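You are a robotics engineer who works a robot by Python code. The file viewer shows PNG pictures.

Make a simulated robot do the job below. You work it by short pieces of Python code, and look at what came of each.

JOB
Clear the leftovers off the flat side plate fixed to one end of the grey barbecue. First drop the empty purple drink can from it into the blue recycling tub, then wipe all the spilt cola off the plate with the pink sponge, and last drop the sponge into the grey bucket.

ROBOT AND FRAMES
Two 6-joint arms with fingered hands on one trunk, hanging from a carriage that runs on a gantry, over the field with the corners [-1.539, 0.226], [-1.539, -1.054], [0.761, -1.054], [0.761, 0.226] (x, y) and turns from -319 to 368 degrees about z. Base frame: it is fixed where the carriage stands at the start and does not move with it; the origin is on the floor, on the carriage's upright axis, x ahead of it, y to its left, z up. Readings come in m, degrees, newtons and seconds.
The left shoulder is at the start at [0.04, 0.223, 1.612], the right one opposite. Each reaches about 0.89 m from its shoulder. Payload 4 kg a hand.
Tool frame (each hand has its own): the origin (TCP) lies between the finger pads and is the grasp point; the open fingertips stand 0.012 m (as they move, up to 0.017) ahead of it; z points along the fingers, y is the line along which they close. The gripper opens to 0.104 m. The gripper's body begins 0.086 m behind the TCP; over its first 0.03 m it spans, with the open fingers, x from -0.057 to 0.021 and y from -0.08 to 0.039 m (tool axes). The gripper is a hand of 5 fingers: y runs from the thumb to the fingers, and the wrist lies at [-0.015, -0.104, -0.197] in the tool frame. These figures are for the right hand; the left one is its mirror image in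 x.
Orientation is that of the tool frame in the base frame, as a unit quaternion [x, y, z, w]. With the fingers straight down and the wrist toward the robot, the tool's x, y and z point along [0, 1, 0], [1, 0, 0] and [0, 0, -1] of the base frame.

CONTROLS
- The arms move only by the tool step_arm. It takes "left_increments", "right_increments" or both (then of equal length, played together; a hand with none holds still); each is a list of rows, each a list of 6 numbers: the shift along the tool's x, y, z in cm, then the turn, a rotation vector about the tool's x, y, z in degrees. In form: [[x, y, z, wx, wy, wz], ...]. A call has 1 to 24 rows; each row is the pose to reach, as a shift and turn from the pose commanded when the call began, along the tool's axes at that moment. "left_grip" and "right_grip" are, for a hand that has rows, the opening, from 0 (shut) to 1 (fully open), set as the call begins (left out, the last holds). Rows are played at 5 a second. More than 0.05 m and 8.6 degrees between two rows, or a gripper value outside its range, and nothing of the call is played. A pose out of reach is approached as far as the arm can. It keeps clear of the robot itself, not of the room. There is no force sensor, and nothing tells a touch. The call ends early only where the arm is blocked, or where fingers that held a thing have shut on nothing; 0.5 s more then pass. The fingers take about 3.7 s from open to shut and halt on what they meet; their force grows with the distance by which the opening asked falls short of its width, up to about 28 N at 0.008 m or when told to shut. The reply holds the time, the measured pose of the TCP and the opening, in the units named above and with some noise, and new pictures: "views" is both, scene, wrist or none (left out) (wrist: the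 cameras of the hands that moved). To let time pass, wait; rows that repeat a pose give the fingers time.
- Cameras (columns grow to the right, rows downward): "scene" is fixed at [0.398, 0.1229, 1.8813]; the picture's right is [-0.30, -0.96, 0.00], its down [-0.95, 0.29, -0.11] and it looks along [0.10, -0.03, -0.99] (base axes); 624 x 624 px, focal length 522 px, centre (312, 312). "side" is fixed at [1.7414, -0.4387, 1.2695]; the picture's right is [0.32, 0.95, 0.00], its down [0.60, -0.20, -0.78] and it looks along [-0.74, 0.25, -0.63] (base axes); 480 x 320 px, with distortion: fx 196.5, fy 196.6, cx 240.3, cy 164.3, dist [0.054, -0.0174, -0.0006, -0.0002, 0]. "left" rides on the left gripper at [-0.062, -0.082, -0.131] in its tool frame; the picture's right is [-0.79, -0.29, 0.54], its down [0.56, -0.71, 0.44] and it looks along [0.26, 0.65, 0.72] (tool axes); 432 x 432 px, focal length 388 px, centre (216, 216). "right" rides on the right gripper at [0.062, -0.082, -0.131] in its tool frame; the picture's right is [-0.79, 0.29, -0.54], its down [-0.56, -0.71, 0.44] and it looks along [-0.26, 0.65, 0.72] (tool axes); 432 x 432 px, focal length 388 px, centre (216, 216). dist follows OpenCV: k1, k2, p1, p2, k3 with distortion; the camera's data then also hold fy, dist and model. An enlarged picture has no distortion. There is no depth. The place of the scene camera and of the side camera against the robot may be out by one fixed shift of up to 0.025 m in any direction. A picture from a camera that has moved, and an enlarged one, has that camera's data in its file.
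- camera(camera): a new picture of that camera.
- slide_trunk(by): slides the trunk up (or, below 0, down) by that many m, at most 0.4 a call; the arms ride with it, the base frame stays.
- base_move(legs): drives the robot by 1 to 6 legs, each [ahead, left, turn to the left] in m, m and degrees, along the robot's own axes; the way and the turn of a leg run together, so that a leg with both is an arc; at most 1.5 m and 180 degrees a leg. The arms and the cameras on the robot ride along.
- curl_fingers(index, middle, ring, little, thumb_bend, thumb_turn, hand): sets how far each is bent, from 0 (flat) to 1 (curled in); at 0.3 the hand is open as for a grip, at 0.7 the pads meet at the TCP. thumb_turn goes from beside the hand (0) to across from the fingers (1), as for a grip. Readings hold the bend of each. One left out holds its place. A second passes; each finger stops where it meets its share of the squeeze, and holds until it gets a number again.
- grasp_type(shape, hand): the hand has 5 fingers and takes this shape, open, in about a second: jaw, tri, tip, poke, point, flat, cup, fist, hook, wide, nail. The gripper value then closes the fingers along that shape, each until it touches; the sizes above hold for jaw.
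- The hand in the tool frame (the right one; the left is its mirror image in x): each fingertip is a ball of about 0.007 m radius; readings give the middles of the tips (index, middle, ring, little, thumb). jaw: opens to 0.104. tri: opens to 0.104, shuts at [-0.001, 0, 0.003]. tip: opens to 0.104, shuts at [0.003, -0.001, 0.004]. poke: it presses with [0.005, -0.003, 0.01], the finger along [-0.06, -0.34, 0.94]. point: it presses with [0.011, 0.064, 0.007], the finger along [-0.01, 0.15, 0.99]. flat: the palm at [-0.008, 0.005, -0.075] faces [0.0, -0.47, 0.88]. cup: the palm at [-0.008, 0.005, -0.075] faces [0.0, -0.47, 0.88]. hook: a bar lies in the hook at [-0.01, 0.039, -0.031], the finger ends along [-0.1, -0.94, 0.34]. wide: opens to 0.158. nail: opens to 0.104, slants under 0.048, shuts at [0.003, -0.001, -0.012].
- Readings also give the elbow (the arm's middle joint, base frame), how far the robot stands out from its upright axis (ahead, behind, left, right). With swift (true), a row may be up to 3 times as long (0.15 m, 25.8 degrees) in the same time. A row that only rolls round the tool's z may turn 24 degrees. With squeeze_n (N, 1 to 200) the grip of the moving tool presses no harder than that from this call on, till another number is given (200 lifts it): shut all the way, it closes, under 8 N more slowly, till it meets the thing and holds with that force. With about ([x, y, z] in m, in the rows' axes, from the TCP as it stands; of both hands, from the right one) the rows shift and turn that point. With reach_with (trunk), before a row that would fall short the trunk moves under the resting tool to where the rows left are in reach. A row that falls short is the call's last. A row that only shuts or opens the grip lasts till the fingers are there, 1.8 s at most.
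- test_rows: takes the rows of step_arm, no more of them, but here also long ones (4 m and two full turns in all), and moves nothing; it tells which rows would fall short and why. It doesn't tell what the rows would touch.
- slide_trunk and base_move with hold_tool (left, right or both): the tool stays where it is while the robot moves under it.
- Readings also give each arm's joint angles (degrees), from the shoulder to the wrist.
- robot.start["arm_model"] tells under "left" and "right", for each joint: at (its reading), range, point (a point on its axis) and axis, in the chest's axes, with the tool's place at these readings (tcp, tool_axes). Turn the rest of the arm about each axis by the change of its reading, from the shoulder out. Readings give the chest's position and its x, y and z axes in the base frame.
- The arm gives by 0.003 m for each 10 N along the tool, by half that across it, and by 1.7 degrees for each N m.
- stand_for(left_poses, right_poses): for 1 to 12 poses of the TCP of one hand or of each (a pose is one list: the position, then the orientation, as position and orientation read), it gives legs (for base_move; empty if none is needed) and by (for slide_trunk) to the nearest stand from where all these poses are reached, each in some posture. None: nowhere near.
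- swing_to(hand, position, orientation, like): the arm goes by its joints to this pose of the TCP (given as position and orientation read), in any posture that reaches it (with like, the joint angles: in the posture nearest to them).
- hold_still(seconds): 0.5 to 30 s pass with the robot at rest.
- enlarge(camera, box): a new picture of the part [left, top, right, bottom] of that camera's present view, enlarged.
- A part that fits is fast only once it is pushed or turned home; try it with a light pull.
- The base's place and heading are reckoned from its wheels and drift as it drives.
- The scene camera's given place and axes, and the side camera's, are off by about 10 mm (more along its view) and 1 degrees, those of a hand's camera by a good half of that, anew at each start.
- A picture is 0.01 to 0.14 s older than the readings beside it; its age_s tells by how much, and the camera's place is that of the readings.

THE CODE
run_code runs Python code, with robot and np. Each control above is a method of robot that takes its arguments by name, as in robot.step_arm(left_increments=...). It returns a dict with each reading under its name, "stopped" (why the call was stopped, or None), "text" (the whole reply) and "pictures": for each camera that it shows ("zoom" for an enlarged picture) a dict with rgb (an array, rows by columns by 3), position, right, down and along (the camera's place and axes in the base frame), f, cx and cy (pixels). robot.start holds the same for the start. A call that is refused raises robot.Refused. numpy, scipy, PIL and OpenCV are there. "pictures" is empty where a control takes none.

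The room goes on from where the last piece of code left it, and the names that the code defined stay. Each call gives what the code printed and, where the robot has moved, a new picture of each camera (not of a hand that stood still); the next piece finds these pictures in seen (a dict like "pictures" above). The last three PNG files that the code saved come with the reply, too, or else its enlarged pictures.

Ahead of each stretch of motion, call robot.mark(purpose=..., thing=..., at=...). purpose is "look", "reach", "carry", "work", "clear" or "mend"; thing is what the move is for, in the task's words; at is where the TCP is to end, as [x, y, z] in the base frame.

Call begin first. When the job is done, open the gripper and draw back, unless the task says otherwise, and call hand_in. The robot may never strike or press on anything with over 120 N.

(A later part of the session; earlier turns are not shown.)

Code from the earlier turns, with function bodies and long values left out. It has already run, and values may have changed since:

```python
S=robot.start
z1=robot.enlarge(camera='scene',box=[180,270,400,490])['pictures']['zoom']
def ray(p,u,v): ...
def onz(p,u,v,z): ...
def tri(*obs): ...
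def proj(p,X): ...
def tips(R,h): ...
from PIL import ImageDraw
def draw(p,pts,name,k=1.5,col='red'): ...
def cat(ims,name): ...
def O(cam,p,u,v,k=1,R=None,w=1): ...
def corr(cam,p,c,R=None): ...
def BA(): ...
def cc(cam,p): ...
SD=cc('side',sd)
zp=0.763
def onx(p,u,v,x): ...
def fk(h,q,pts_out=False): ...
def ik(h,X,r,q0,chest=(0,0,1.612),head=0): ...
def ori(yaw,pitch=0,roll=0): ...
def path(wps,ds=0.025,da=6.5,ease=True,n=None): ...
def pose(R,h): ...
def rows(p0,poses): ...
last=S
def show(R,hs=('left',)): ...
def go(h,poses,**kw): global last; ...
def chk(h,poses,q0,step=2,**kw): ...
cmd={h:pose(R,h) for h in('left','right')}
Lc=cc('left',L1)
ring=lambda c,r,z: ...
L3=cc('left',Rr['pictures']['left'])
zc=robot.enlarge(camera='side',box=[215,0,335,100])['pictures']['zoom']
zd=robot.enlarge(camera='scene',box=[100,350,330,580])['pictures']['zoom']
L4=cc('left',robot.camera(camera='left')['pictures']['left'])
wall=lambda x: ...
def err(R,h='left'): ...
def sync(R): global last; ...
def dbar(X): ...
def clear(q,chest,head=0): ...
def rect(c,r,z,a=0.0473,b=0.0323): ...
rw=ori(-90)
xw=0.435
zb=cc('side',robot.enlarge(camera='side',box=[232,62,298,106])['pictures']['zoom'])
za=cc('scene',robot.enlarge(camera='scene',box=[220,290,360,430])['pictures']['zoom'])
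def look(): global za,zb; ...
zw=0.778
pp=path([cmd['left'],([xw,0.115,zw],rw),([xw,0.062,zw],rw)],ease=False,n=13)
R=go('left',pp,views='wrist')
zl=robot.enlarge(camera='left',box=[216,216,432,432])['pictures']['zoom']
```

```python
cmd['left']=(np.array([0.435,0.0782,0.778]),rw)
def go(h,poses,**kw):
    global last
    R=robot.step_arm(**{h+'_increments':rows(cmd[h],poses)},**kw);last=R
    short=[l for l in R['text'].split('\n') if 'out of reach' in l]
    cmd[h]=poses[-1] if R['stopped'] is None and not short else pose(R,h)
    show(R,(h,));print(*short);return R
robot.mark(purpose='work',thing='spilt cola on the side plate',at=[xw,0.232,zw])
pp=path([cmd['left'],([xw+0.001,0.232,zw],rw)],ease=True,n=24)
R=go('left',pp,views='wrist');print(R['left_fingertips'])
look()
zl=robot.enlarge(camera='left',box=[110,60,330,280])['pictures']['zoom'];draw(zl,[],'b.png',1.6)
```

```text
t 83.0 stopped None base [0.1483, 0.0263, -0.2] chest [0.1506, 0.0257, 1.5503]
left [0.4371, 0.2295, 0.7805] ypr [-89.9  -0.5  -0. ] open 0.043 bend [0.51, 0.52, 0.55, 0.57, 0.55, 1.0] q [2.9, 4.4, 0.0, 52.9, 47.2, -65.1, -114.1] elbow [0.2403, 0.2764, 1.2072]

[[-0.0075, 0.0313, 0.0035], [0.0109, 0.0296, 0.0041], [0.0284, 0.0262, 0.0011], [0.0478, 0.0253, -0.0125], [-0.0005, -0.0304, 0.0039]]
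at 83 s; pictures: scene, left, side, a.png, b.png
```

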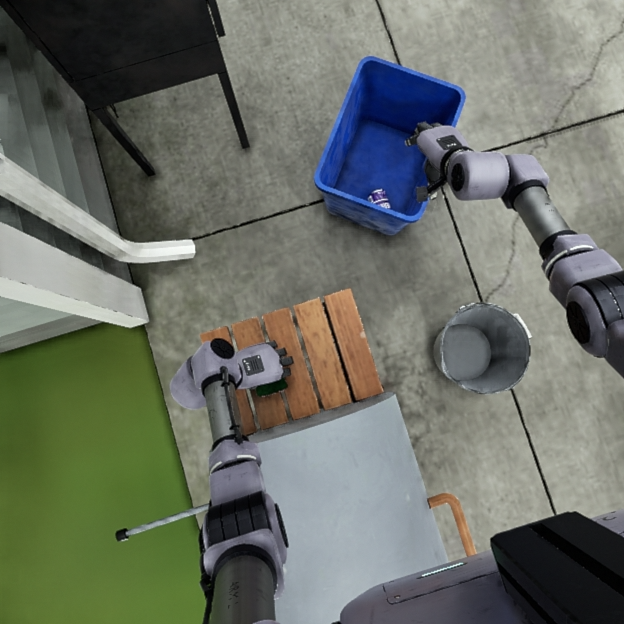

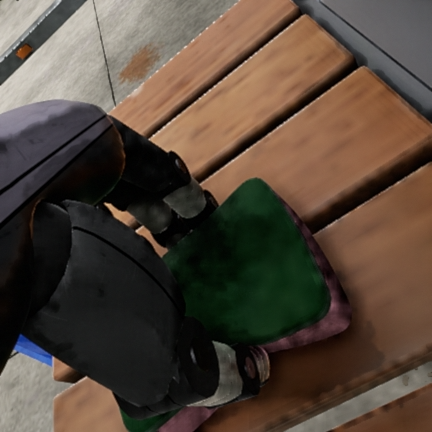

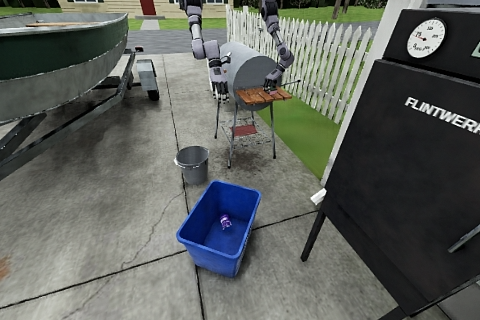

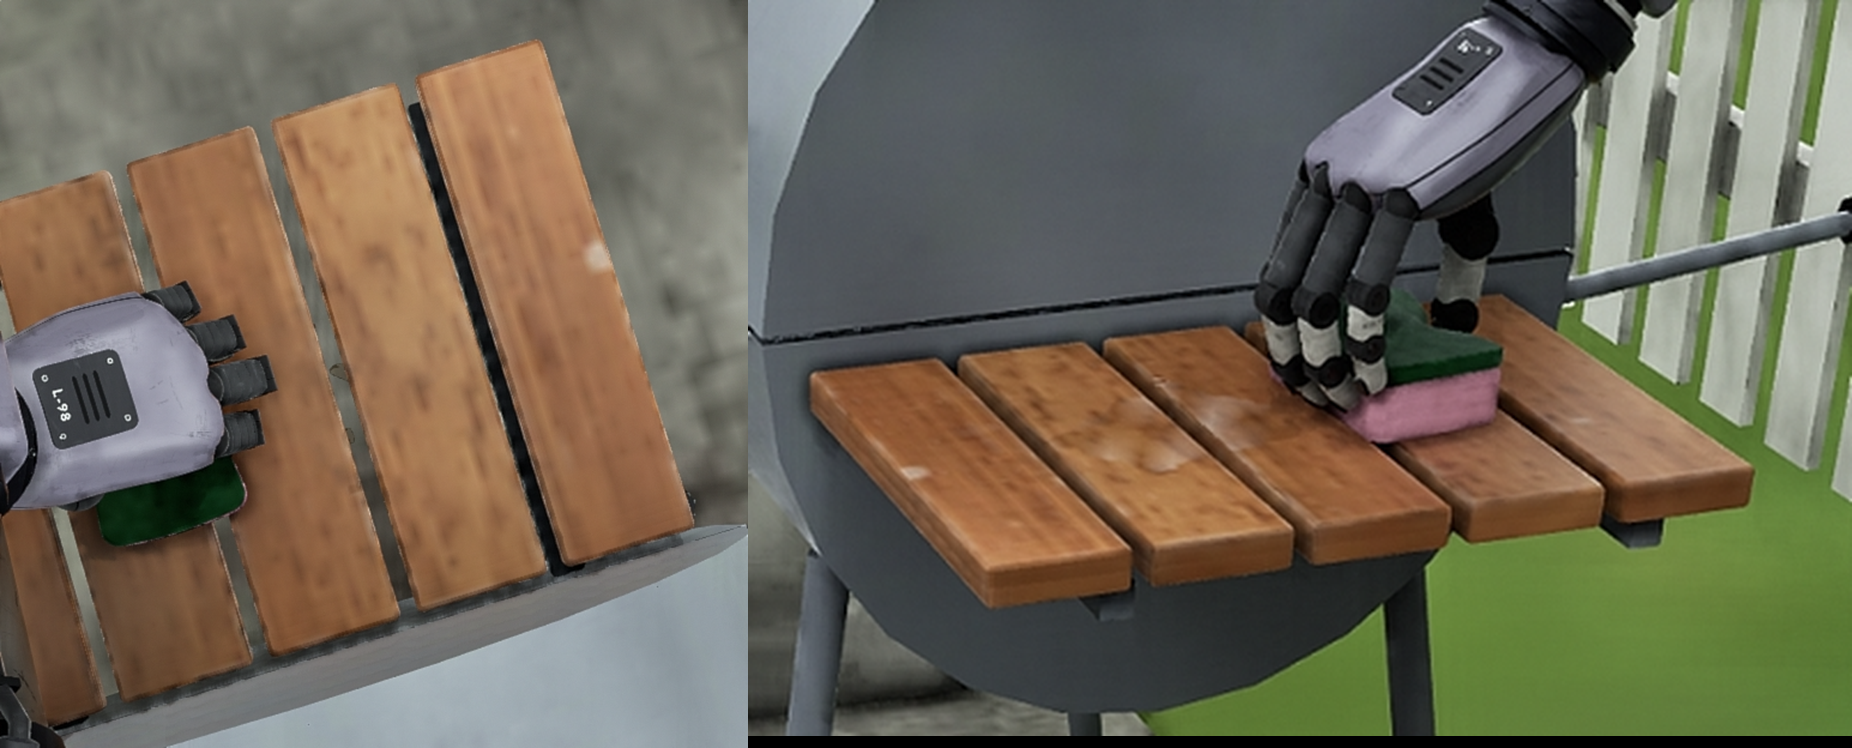

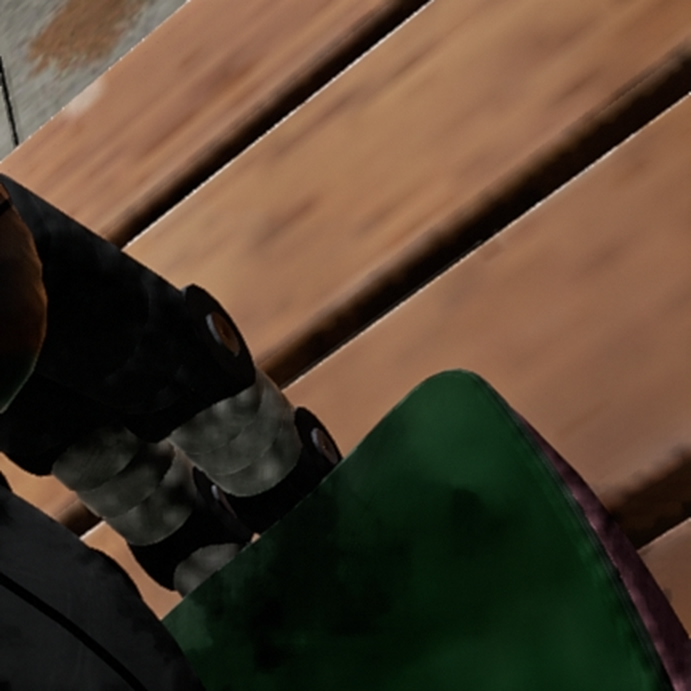

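```python
def close():
    global zc,zd
    zc=cc('scene',robot.enlarge(camera='scene',box=[262,308,366,412])['pictures']['zoom'])
    zd=cc('side',robot.enlarge(camera='side',box=[243,84,276,106])['pictures']['zoom'])
    draw(zc,[],'b.png',1.8);draw(zd,[],'c.png',2.5)
close()
ze=robot.enlarge(camera='side',box=[220,135,295,185])['pictures']['zoom'];draw(ze,[],'a.png',2.2)
```

```text
at 83 s; pictures: b.png, c.png, a.png
```

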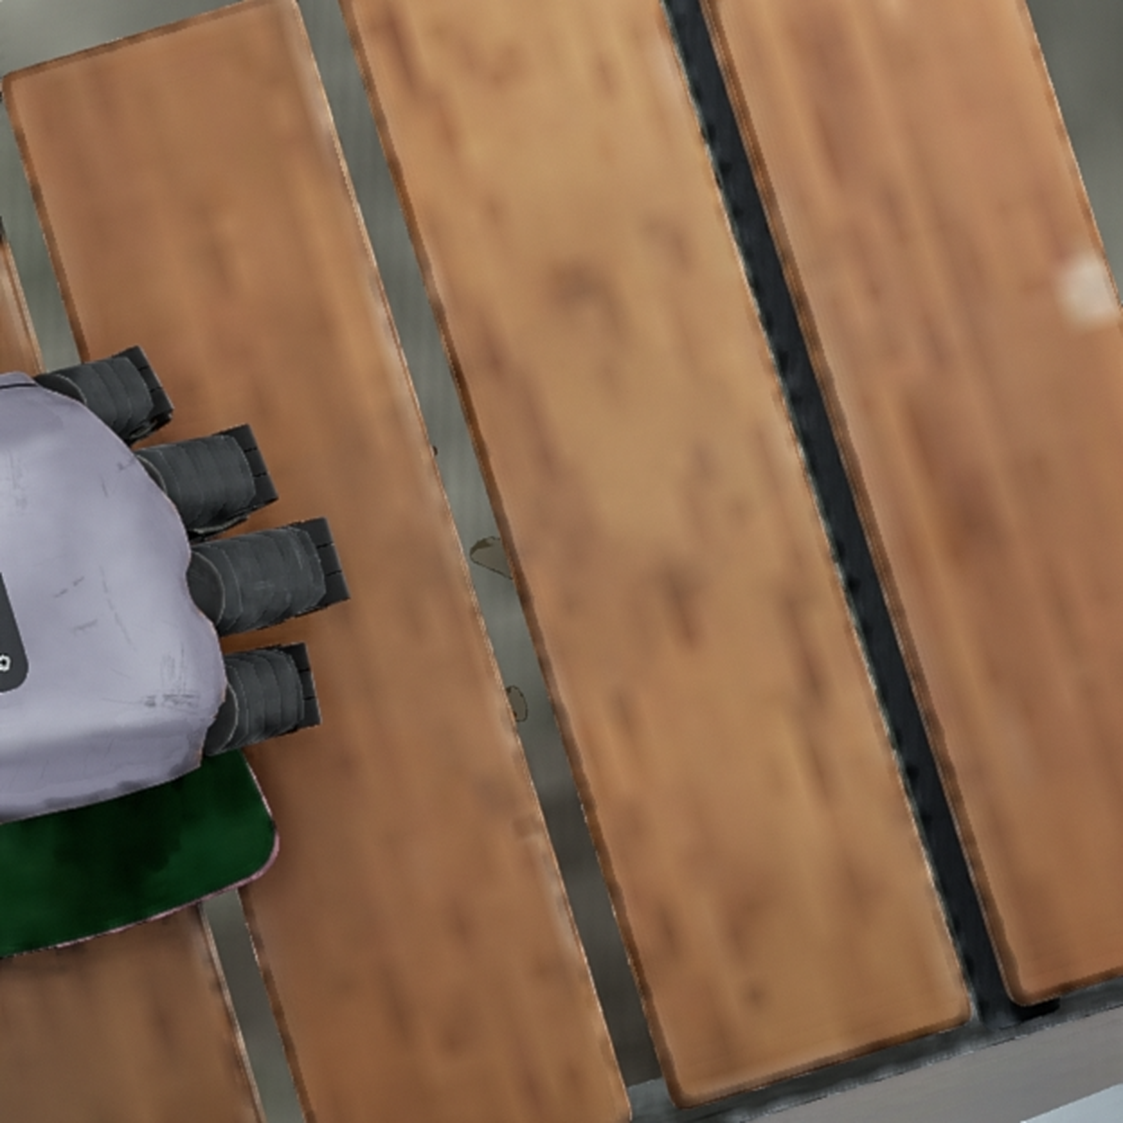

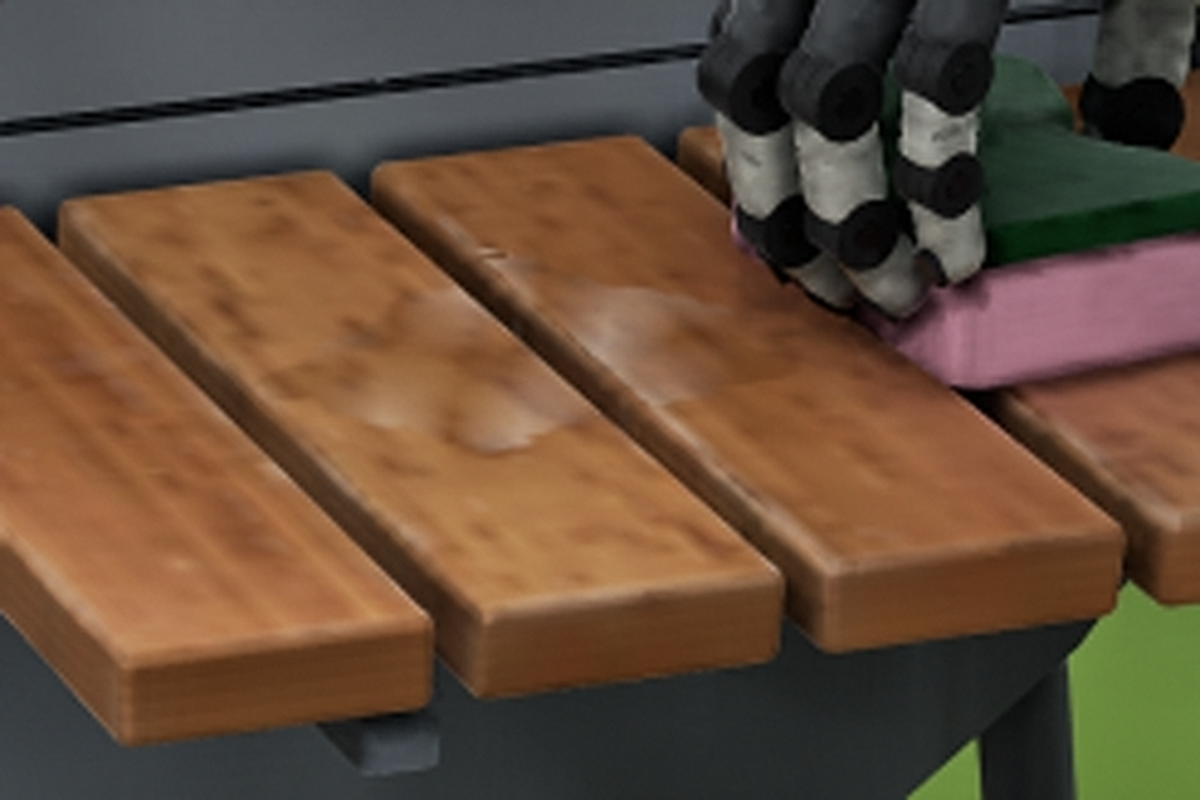

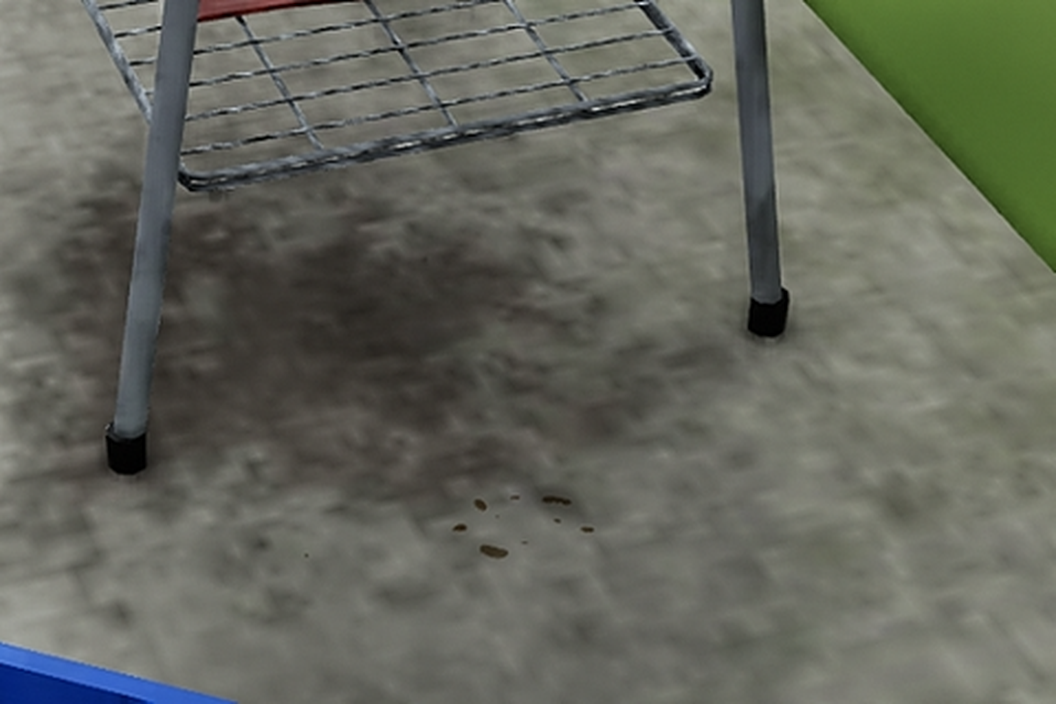

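```python
print(onz(zc,528/1.8,828/1.8,zp),[onz(zd,u/2.5,v/2.5,zp).round(3) for u,v in[(490,254),(500,450),(350,410),(270,380),(730,320),(780,365),(670,403),(440,290)]])
robot.mark(purpose='work',thing='spilt cola on the side plate',at=[0.444,0.232,zw])
pp=path([cmd['left'],([0.422,0.20,zw],rw),([0.421,0.12,zw],rw),([0.428,0.086,zw],rw)],ease=True,n=24)
t=robot.test_rows(left_increments=rows(cmd['left'],pp))['text'];print(t[:200])
if t.startswith('every'):
    R=go('left',pp)
    if R['stopped'] is None:
        R=go('left',path([cmd['left'],([0.443,0.098,zw],rw),([0.444,0.232,zw],rw)],ease=True,n=24),views='wrist')
    close();ze=robot.enlarge(camera='side',box=[220,135,295,185])['pictures']['zoom'];draw(ze,[],'a.png',2.2)
```

```text
[0.3853825  0.15172416 0.763     ] [array([0.382, 0.152, 0.763]), array([0.485, 0.112, 0.763]), array([0.455, 0.093, 0.763]), array([0.435, 0.084, 0.763]), array([0.433, 0.183, 0.763]), array([0.459, 0.182, 0.763]), array([0.472, 0.153, 0.763]), array([0.398, 0.134, 0.763])]
every row is in reach
left fingertips at the last pose, as now bent (base frame): [[0.421, 0.055, 0.774], [0.439, 0.056, 0.774], [0.457, 0.06, 0.777], [0.477, 0.061, 0.79], [0.428, 0.116, 0.774]]
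t 88.0 stopped None base [0.1483, 0.0264, -0.2] chest [0.1496, 0.0265, 1.5505]
left [0.4281, 0.0882, 0.7796] ypr [-89.8   0.1   0. ] open 0.0429 bend [0.52, 0.53, 0.56, 0.57, 0.54, 1.0] q [1.4, -10.8, 0.0, 53.1, 31.2, -58.2, -107.0] elbow [0.2277, 0.1855, 1.2114]

t 93.2 stopped None base [0.1483, 0.0264, -0.2] chest [0.1497, 0.0261, 1.5504]
left [0.4447, 0.2327, 0.7803] ypr [-89.7  -0.2  -0. ] open 0.043 bend [0.51, 0.52, 0.55, 0.57, 0.54, 1.0] q [4.3, 4.4, 0.0, 51.6, 47.1, -65.1, -114.2] elbow [0.2464, 0.276, 1.2109]
at 93 s; pictures: scene, left, side, b.png, c.png, a.png
```

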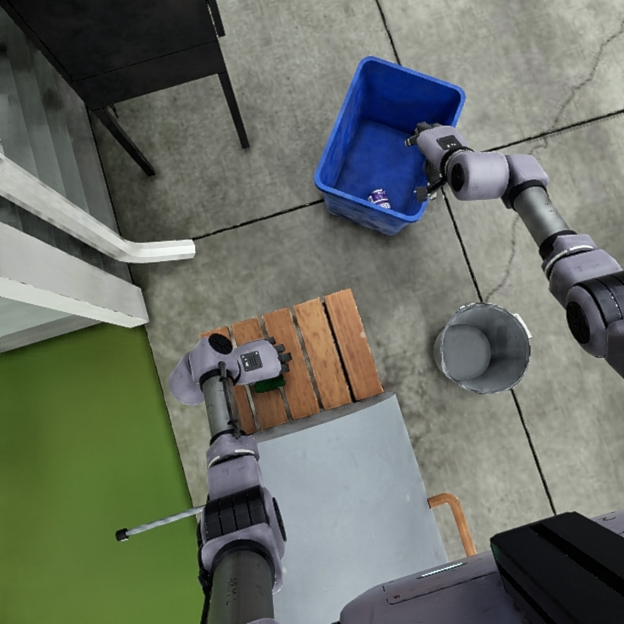

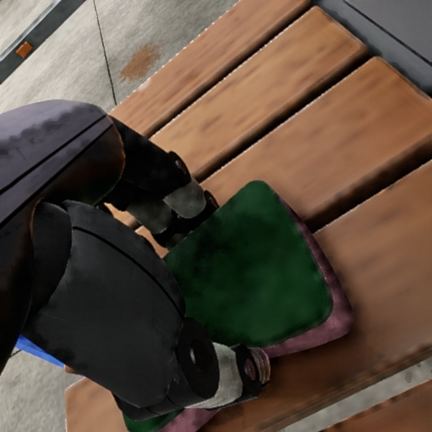

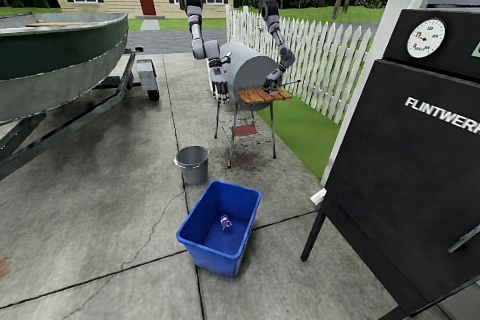

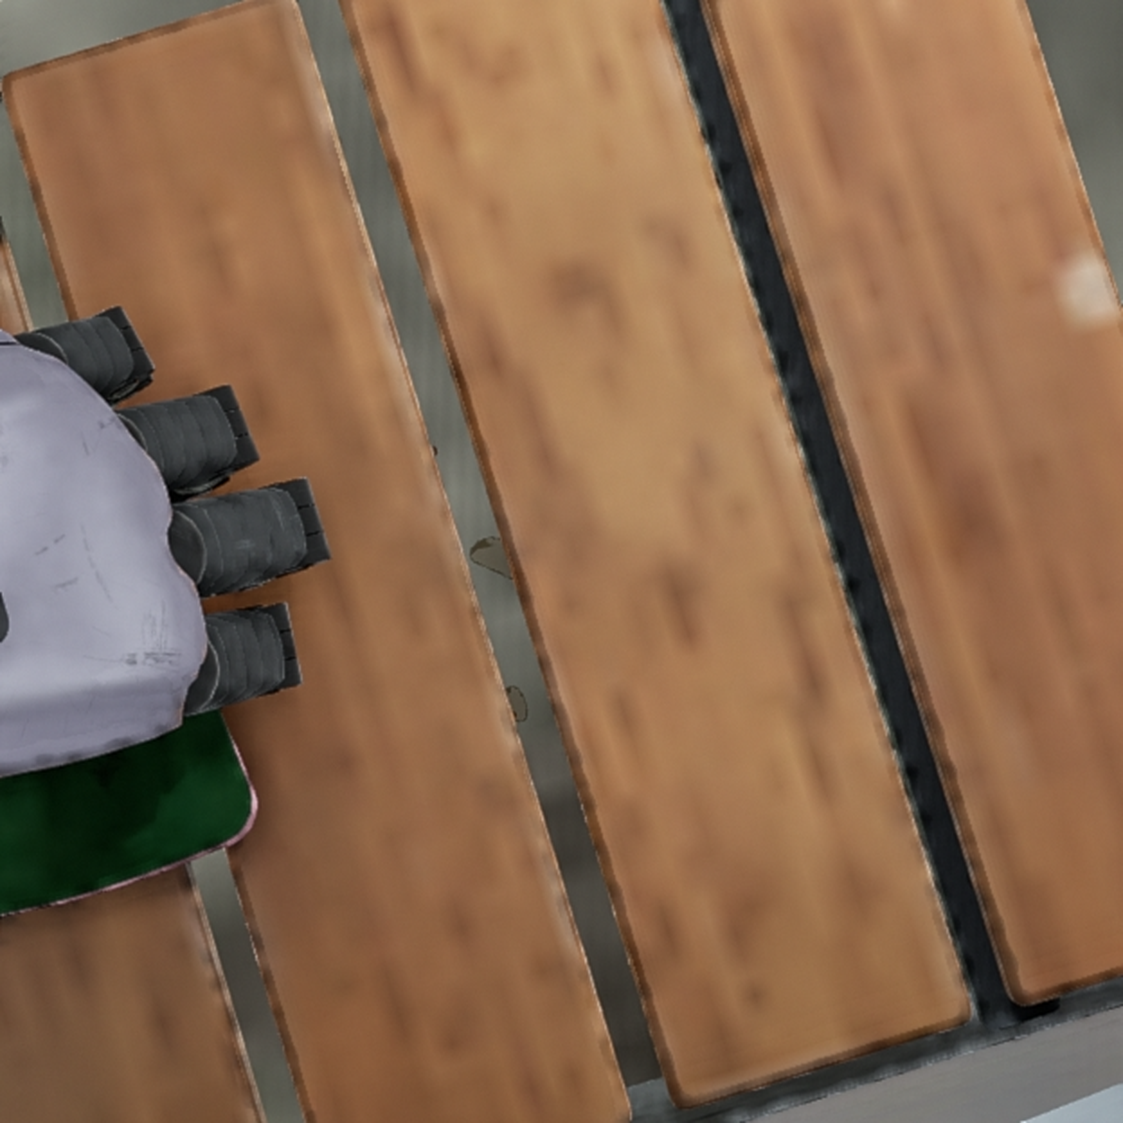

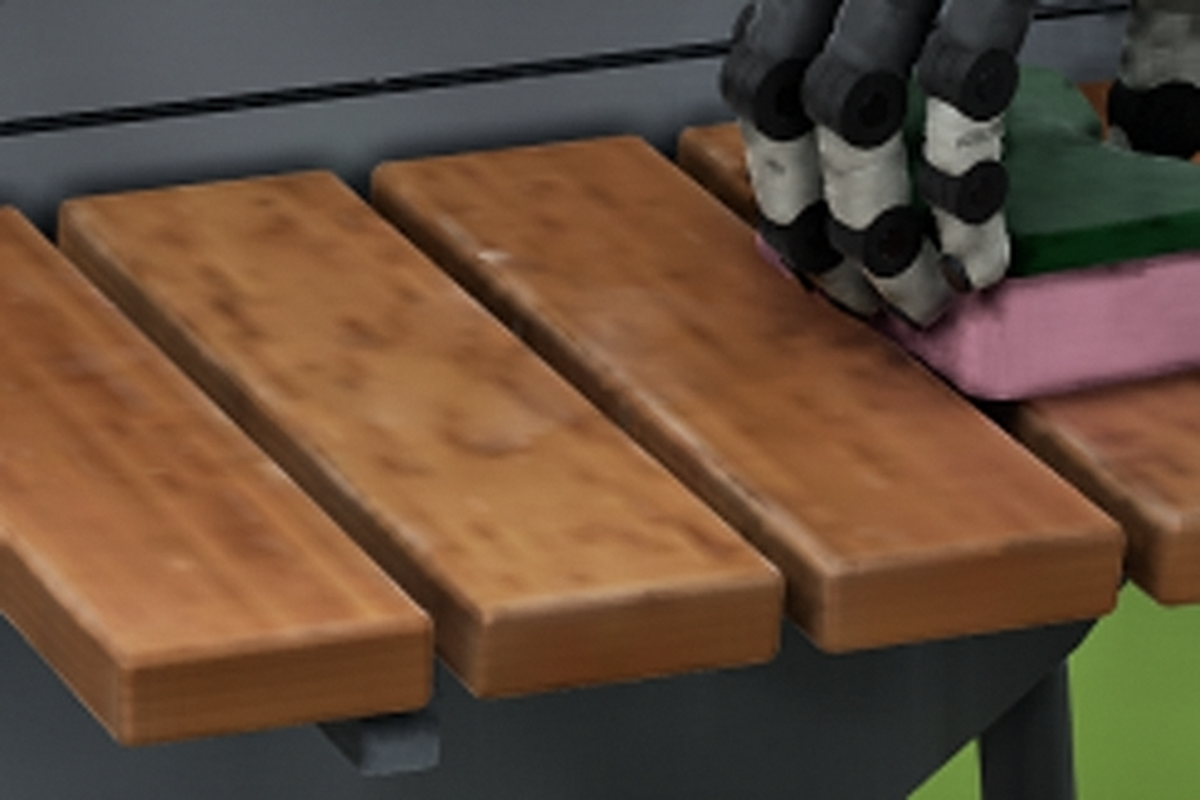

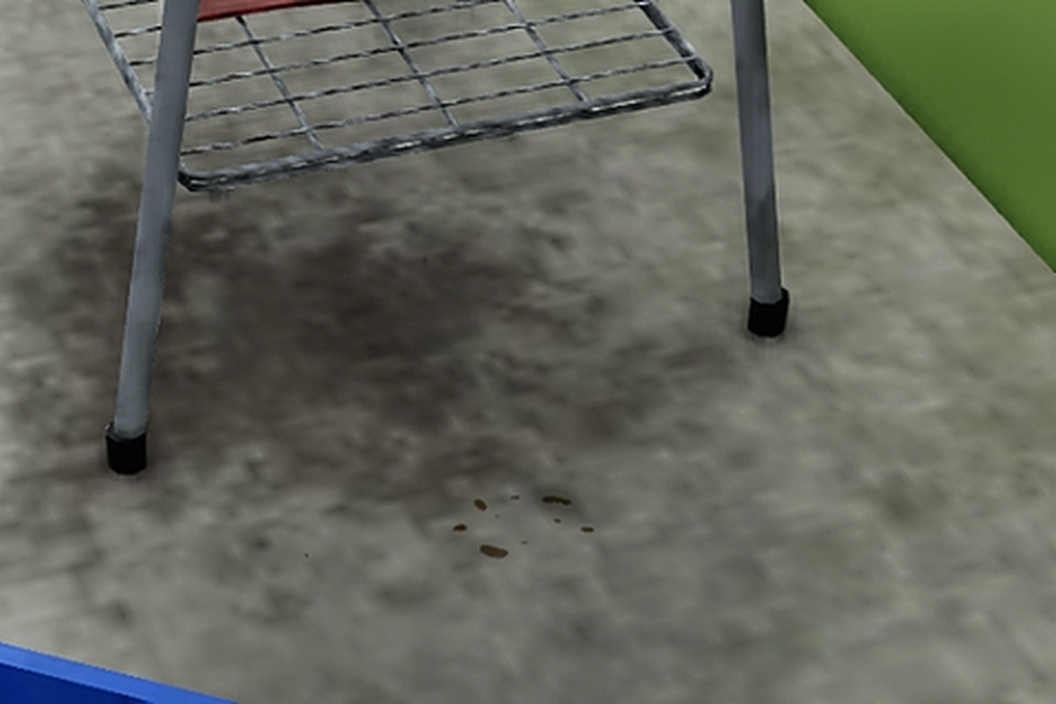

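```python
robot.mark(purpose='work',thing='spilt cola on the side plate',at=[0.45,0.235,0.81])
pp=path([cmd['left'],([0.419,0.198,zw],rw),([0.418,0.125,zw],rw),([0.430,0.087,zw],rw)],ease=True,n=24)
R=go('left',pp);e=err(R)
if R['stopped'] is None and e[0]<0.006:
    R=go('left',path([cmd['left'],([0.447,0.098,zw],rw),([0.444,0.205,zw],rw),([0.45,0.235,0.81],rw)],ease=False,n=24),views='wrist')
close();zb=cc('side',robot.enlarge(camera='side',box=[236,70,296,110])['pictures']['zoom']);draw(zb,[],'a.png',2.4)
```

```text
t 98.4 stopped None base [0.1483, 0.0263, -0.2] chest [0.1496, 0.0264, 1.5505]
left [0.4298, 0.0881, 0.7788] ypr [-89.8   0.1   0. ] open 0.0432 bend [0.52, 0.53, 0.56, 0.57, 0.54, 1.0] q [1.6, -10.8, 0.0, 52.7, 31.3, -58.2, -106.9] elbow [0.2322, 0.185, 1.2116]

t 103.5 stopped None base [0.1483, 0.0263, -0.2] chest [0.1496, 0.0262, 1.5505]
left [0.4502, 0.237, 0.8108] ypr [-89.8  -0.1  -0.1] open 0.0434 bend [0.51, 0.52, 0.51, 0.57, 0.55, 1.0] q [0.2, 5.1, 0.0, 63.3, 45.4, -70.5, -108.2] elbow [0.2192, 0.2785, 1.2072]
at 103 s; pictures: scene, left, side, b.png, c.png, a.png
```

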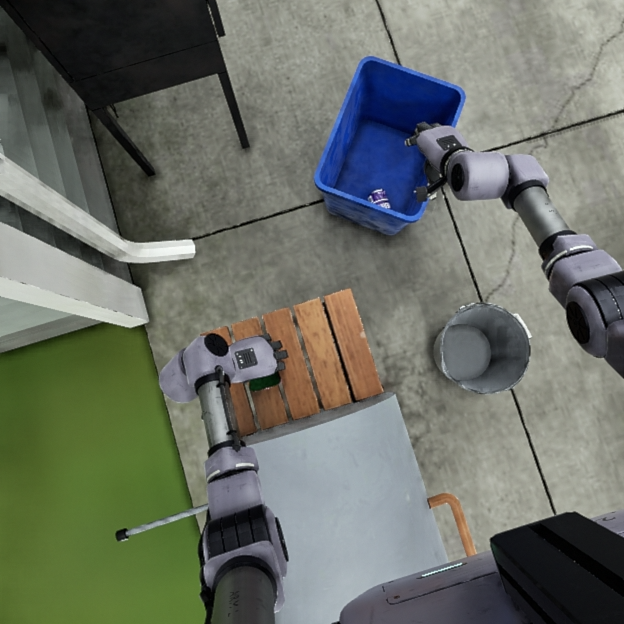

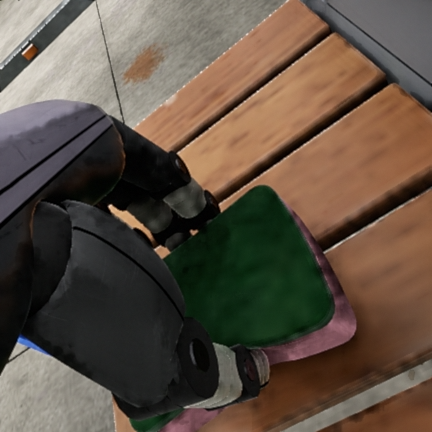

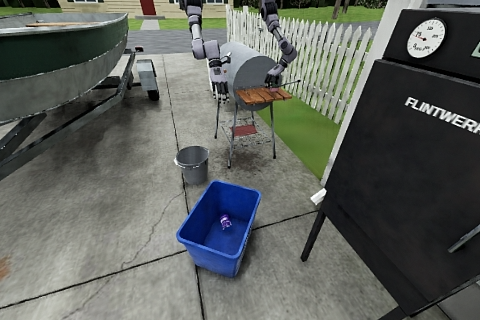

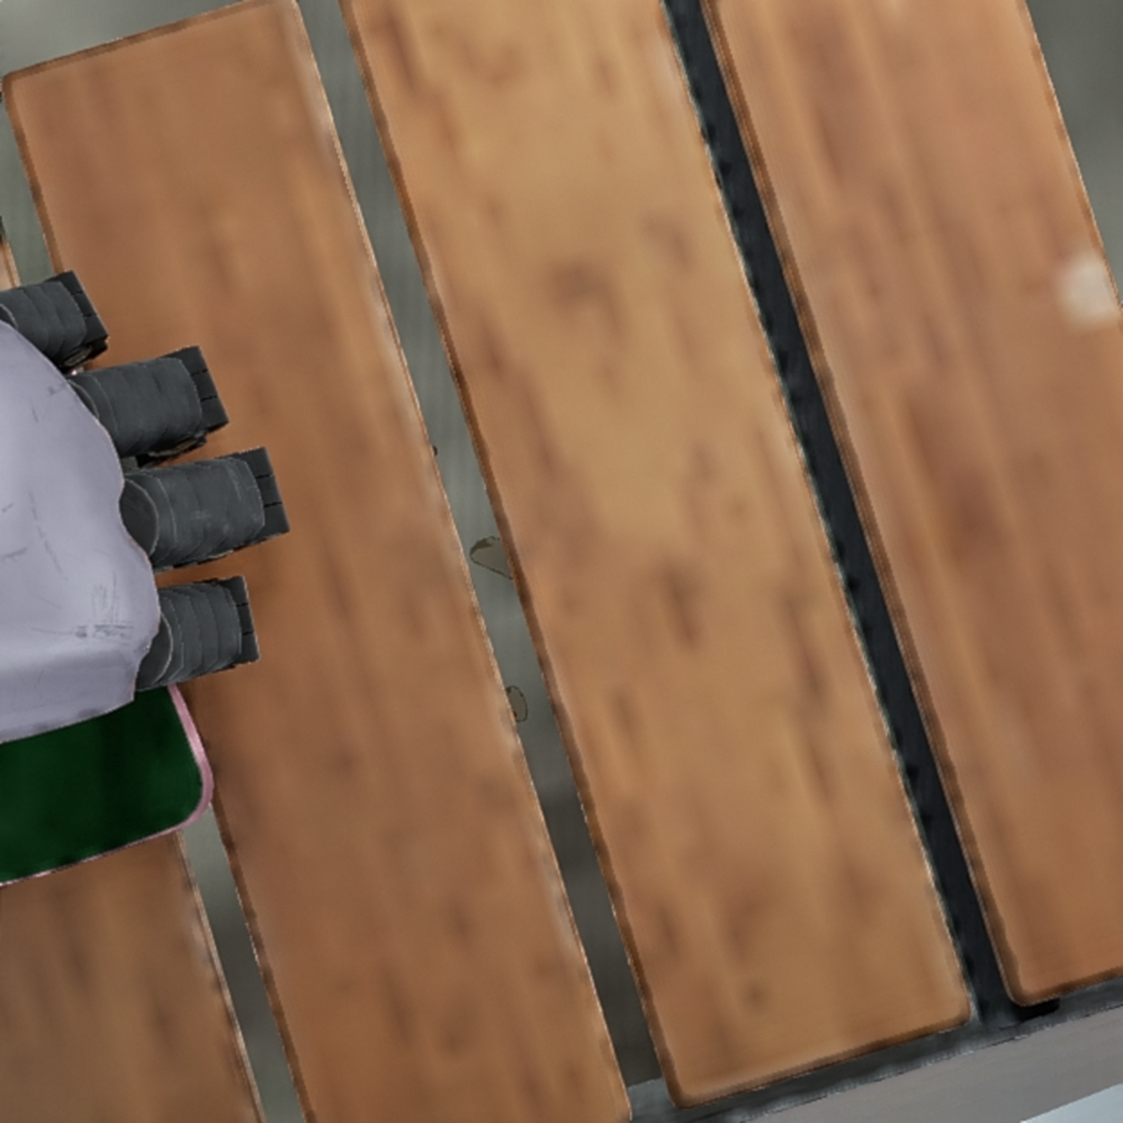

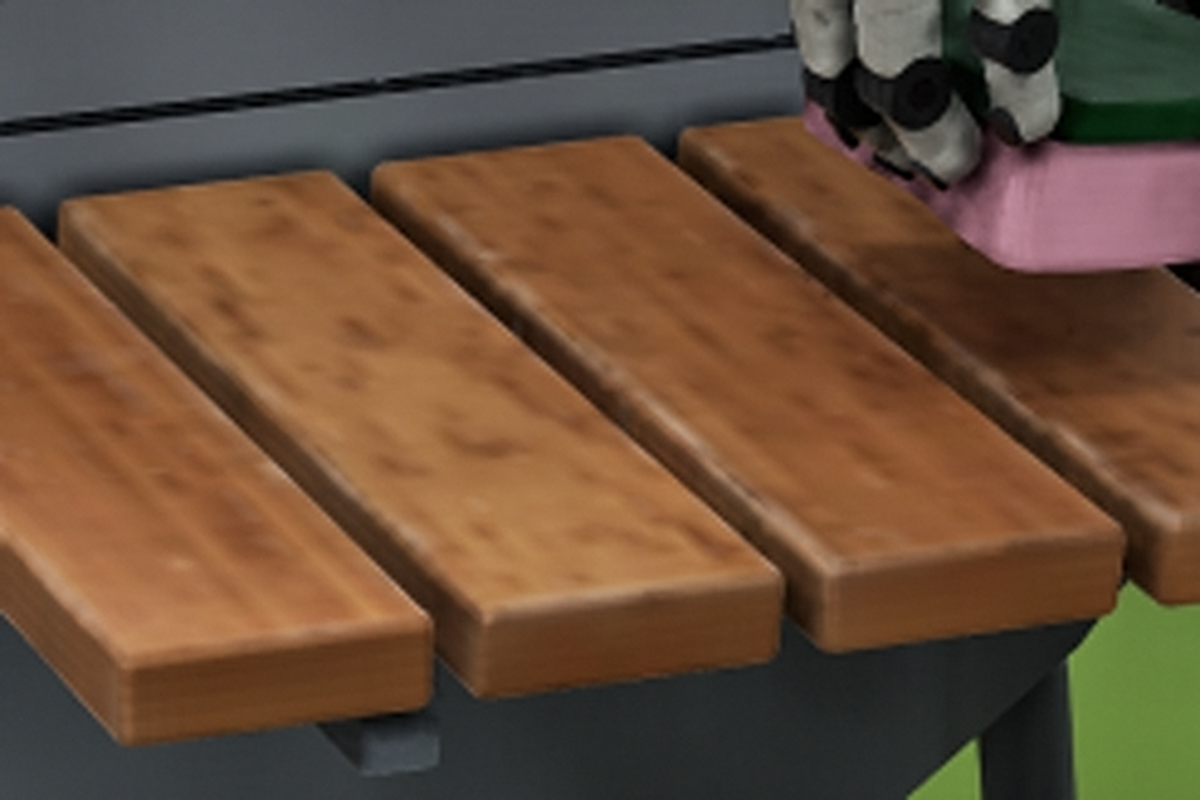

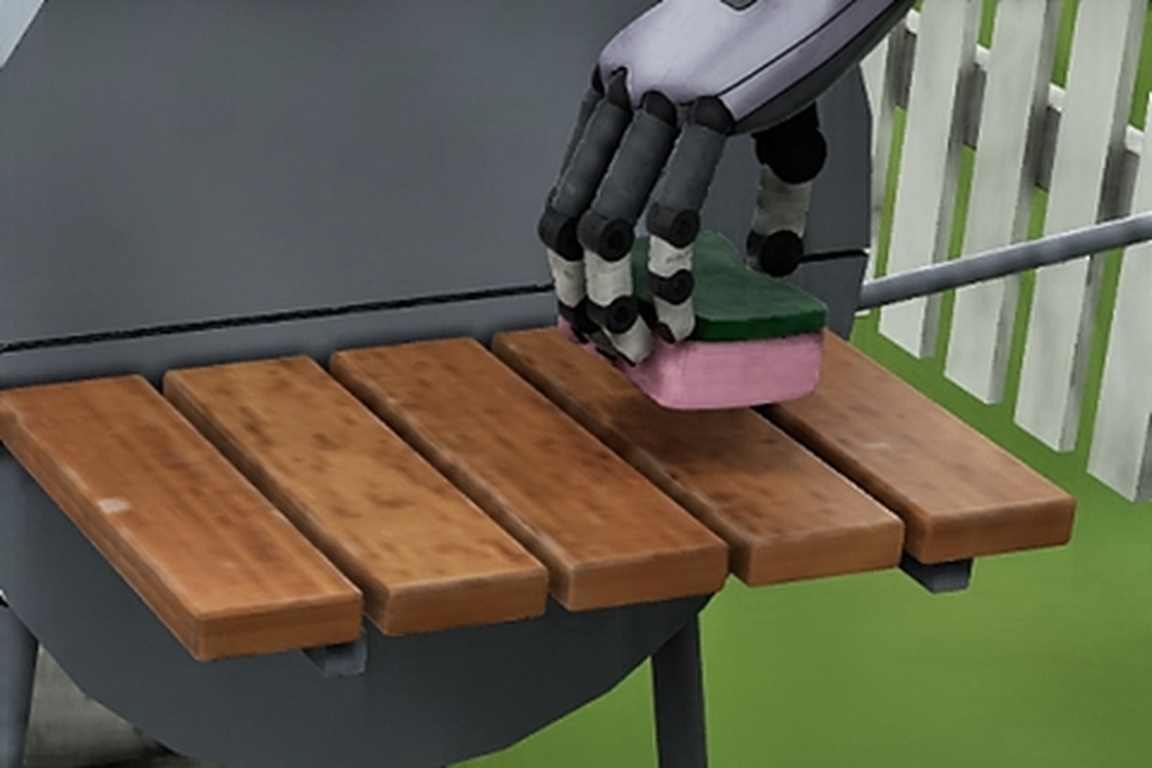

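```python
for z in(0.95,1.05,1.12):print(z,[onz(SD,u,v,z).round(2) for u,v in[(128,15),(100,27),(60,33),(0,35)]])
print('jack',onz(Lc,118,101,0),'right cam jack',onz(cc('right',S['pictures']['right']),392,327,0))
bk=np.array([0.323,-0.388]);ch=np.array(last['chest position'])+[0,-0.62,-0.4]
p0=(cmd['left'][0]+[0,-0.62,-0.4],rw)
chk('left',path([p0,([0.34,-0.386,0.37],ori(-72)),([0.32,-0.388,0.325],ori(-68))],ds=0.025),last['left_joint angles'],2,chest=ch)
robot.enlarge(camera='side',box=[0,0,270,180])
```

```text
0.95 [array([-5.33, -1.13,  0.95]), array([-2.27, -1.24,  0.95]), array([-1.61, -1.54,  0.95]), array([-1.6 , -2.11,  0.95])]
1.05 [array([-3.1 , -0.91,  1.05]), array([-1.  , -0.99,  1.05]), array([-0.55, -1.19,  1.05]), array([-0.55, -1.58,  1.05])]
1.12 [array([-1.54, -0.75,  1.12]), array([-0.11, -0.81,  1.12]), array([ 0.19, -0.95,  1.12]), array([ 0.19, -1.21,  1.12])]
jack [ 1.53249833 -1.55860071  0.        ] right cam jack [ 1.53560742 -1.53642898  0.        ]
0 [ 0.435 -0.385  0.409] [  -3.    5.    0.   66.   46.  -69. -107.] 0.0
2 [ 0.393 -0.385  0.401] [ -10.    5.    0.   72.   48.  -64. -104.] 0.0
4 [ 0.354 -0.386  0.382] [ -15.    6.    0.   71.   51.  -57. -103.] 0.0
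6 [ 0.33  -0.387  0.355] [ -15.    6.    0.   65.   56.  -49. -107.] 0.0
8 [ 0.32  -0.388  0.325] [ -11.    5.    0.   52.   64.  -44. -115.] 0.0
at 103 s; pictures: 111_zoom.png
```

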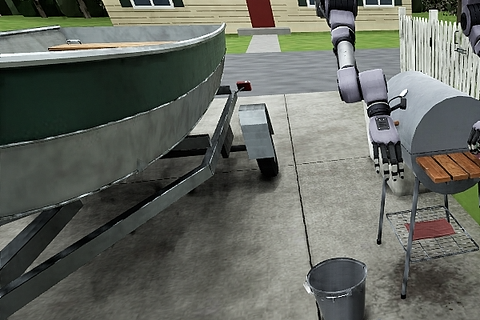

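```python
zq=cc('side',robot.enlarge(camera='side',box=[0,0,150,100])['pictures']['zoom'])
im=draw(zq,[],None,3);d=ImageDraw.Draw(im)
im.save('a.png')
print({k:v for k,v in zq.items() if k!='rgb'})
Lq=cc('left',robot.camera(camera='left')['pictures']['left'])
print(onz(Lq,30,52,0.4),onz(Lq,80,5,0.4),onz(Lc,42,10,0.45),onz(Lc,42,10,0.8),tri((Lc,42,10),(L3,137/2.2,70/2.2),(L4,85/2.2,20/2.2)))
```

```text
{'position': array([ 1.74937654, -0.4291331 ,  1.26708587]), 'right': array([ 0.31574302,  0.94885348, -0.00101545]), 'down': array([ 0.59802392, -0.19982459, -0.77614489]), 'along': array([-0.73664587,  0.2444599 , -0.63051335]), 'f': 646.8, 'cx': 764.0, 'cy': 522.2, 'age_s': 0.042}
[ 1.18652042 -1.79565024  0.4       ] [ 0.82840073 -1.75822262  0.4       ] [ 1.81438625 -2.20194783  0.45      ] [ 0.95422503 -0.74994789  0.8       ] (array([ 1.2455, -1.2291,  0.6789]), [0.0079, 0.0133, 0.0076])
at 103 s; pictures: a.png
```

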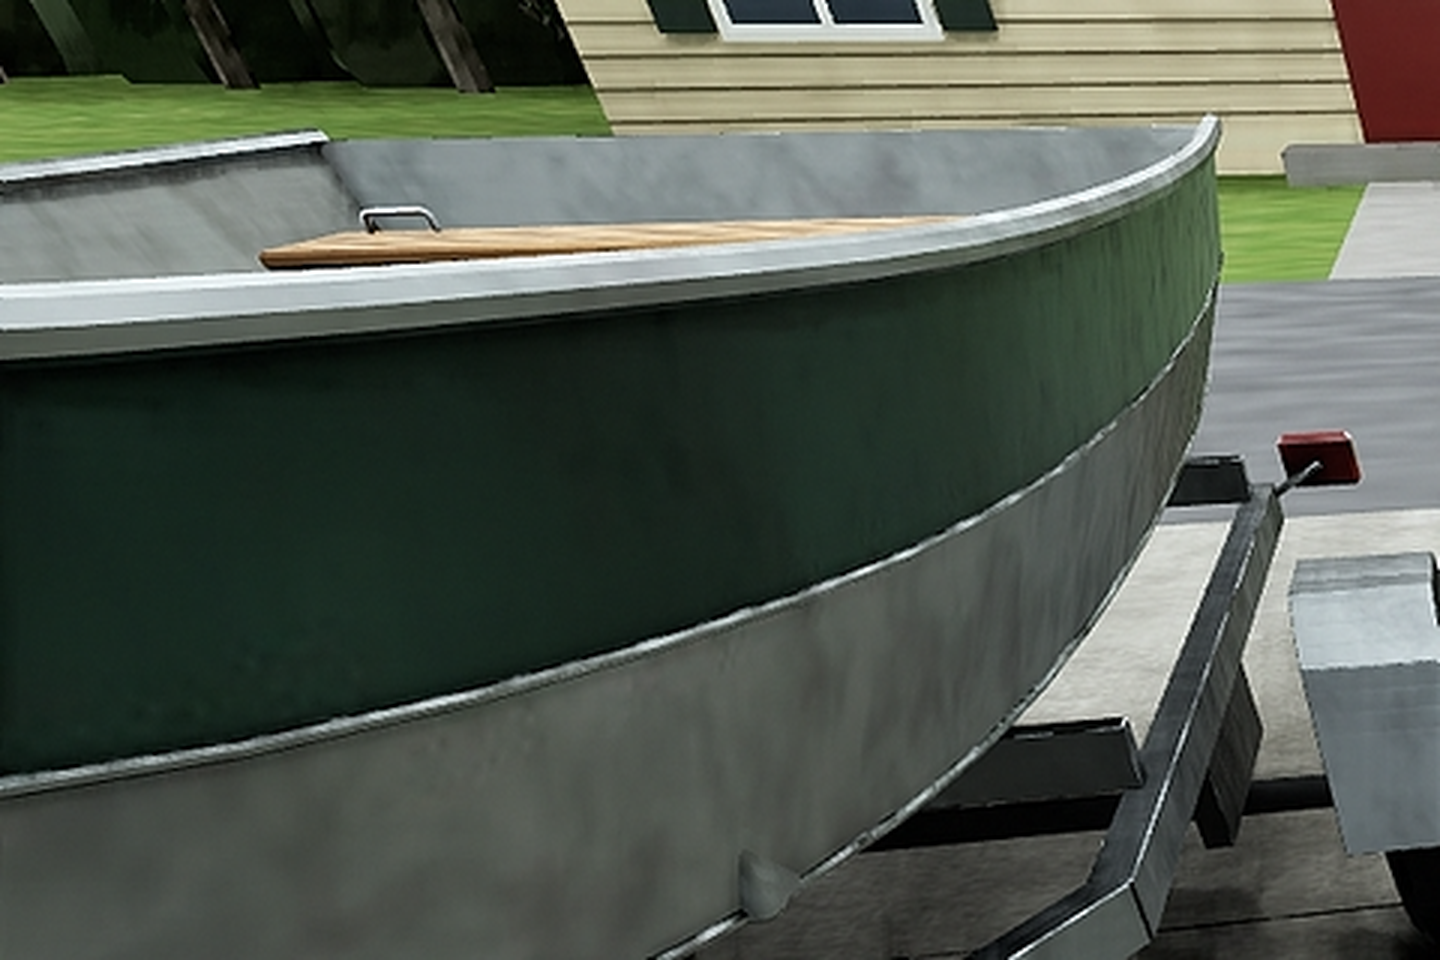

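```python
for x in(-2.6,-3.0,-3.4):print(onx(zq,1212/3,120/3,x).round(2),onx(zq,325/3,135/3,x).round(2))
# gunwale: apparent thickness gives relative range
for u,v0,v1 in[(1205,114,133),(1000,208,240),(700,252,302),(400,264,331),(5,285,358)]:
    o,a=ray(zq,u/3,v0/3);_,b=ray(zq,u/3,v1/3);dv=abs(np.arcsin(a[2])-np.arcsin(b[2]))
    print(u,round(dv,4),[(o+(a+b)/2*t/dv).round(2) for t in(0.03,0.036)])
```

```text
[-2.6  -0.86  1.1 ] [-2.6  -2.08  1.1 ]
[-3.   -0.9   1.09] [-3.   -2.24  1.09]
[-3.4  -0.94  1.07] [-3.4  -2.39  1.07]
1205 0.0057 [array([-3.47, -0.96,  1.06]), array([-4.51, -1.07,  1.02])]
1000 0.0097 [array([-1.3 , -0.99,  1.06]), array([-1.91, -1.1 ,  1.02])]
700 0.0144 [array([-0.24, -1.  ,  1.1 ]), array([-0.64, -1.12,  1.07])]
400 0.0182 [array([ 0.21, -1.02,  1.14]), array([-0.09, -1.14,  1.11])]
5 0.0182 [array([ 0.28, -1.16,  1.14]), array([-0.02, -1.31,  1.11])]
at 103 s; pictures: none, as the robot has not moved
```

```python
ch=np.array(last['chest position'])+[0,-0.515,-0.4]
p0=(cmd['left'][0]+[0,-0.515,-0.4],rw)
chk('left',path([p0,([0.335,-0.375,0.365],rw),([0.32,-0.388,0.325],rw)],ds=0.025),last['left_joint angles'],3,chest=ch)
robot.mark(purpose='carry',thing='pink sponge',at=[0.32,-0.388,0.325])
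R=robot.base_move(legs=[[0,-0.515,0]]);sync(R)
za=robot.enlarge(camera='scene',box=[180,270,400,490])['pictures']['zoom'];zb=robot.enlarge(camera='side',box=[236,66,296,106])['pictures']['zoom']
cat([draw(z1,[],None,1.4),draw(za,[],None,1.4)],'a.png');draw(zb,[],'b.png',2.4)
```

```text
0 [ 0.438 -0.29   0.41 ] [  -2.    4.    0.   66.   44.  -70. -108.] 0.0
3 [ 0.389 -0.33   0.4  ] [  -9.   -1.    0.   71.   40.  -68. -108.] 0.0
6 [ 0.345 -0.366  0.375] [ -12.   -5.    0.   67.   37.  -61. -111.] 0.0
9 [ 0.323 -0.385  0.337] [  -8.   -6.    0.   53.   40.  -53. -118.] 0.0
10 [ 0.32  -0.388  0.325] [  -5.   -6.    0.   46.   42.  -50. -121.] 0.0
t 106.5 stopped None base [0.1456, -0.4827, -0.4] chest [0.146, -0.4796, 1.5491]
left [0.4487, -0.271, 0.81] ypr [-90.   -0.1   0.1] open 0.0434 bend [0.51, 0.52, 0.51, 0.57, 0.55, 1.0] q [0.3, 5.1, 0.0, 63.2, 45.4, -70.5, -108.2] elbow [0.2218, -0.2278, 1.2064]
right [0.7302, -0.696, 0.8823] ypr [-0.3  0.   0. ] open 0.1039 bend [0.3, 0.3, 0.3, 0.3, 0.3, 0.98] q [26.9, 6.0, 0.0, 31.7, -164.1, 22.3, 166.3] elbow [0.3678, -0.7451, 1.259]
at 107 s; pictures: scene, right, left, side, a.png, b.png
```

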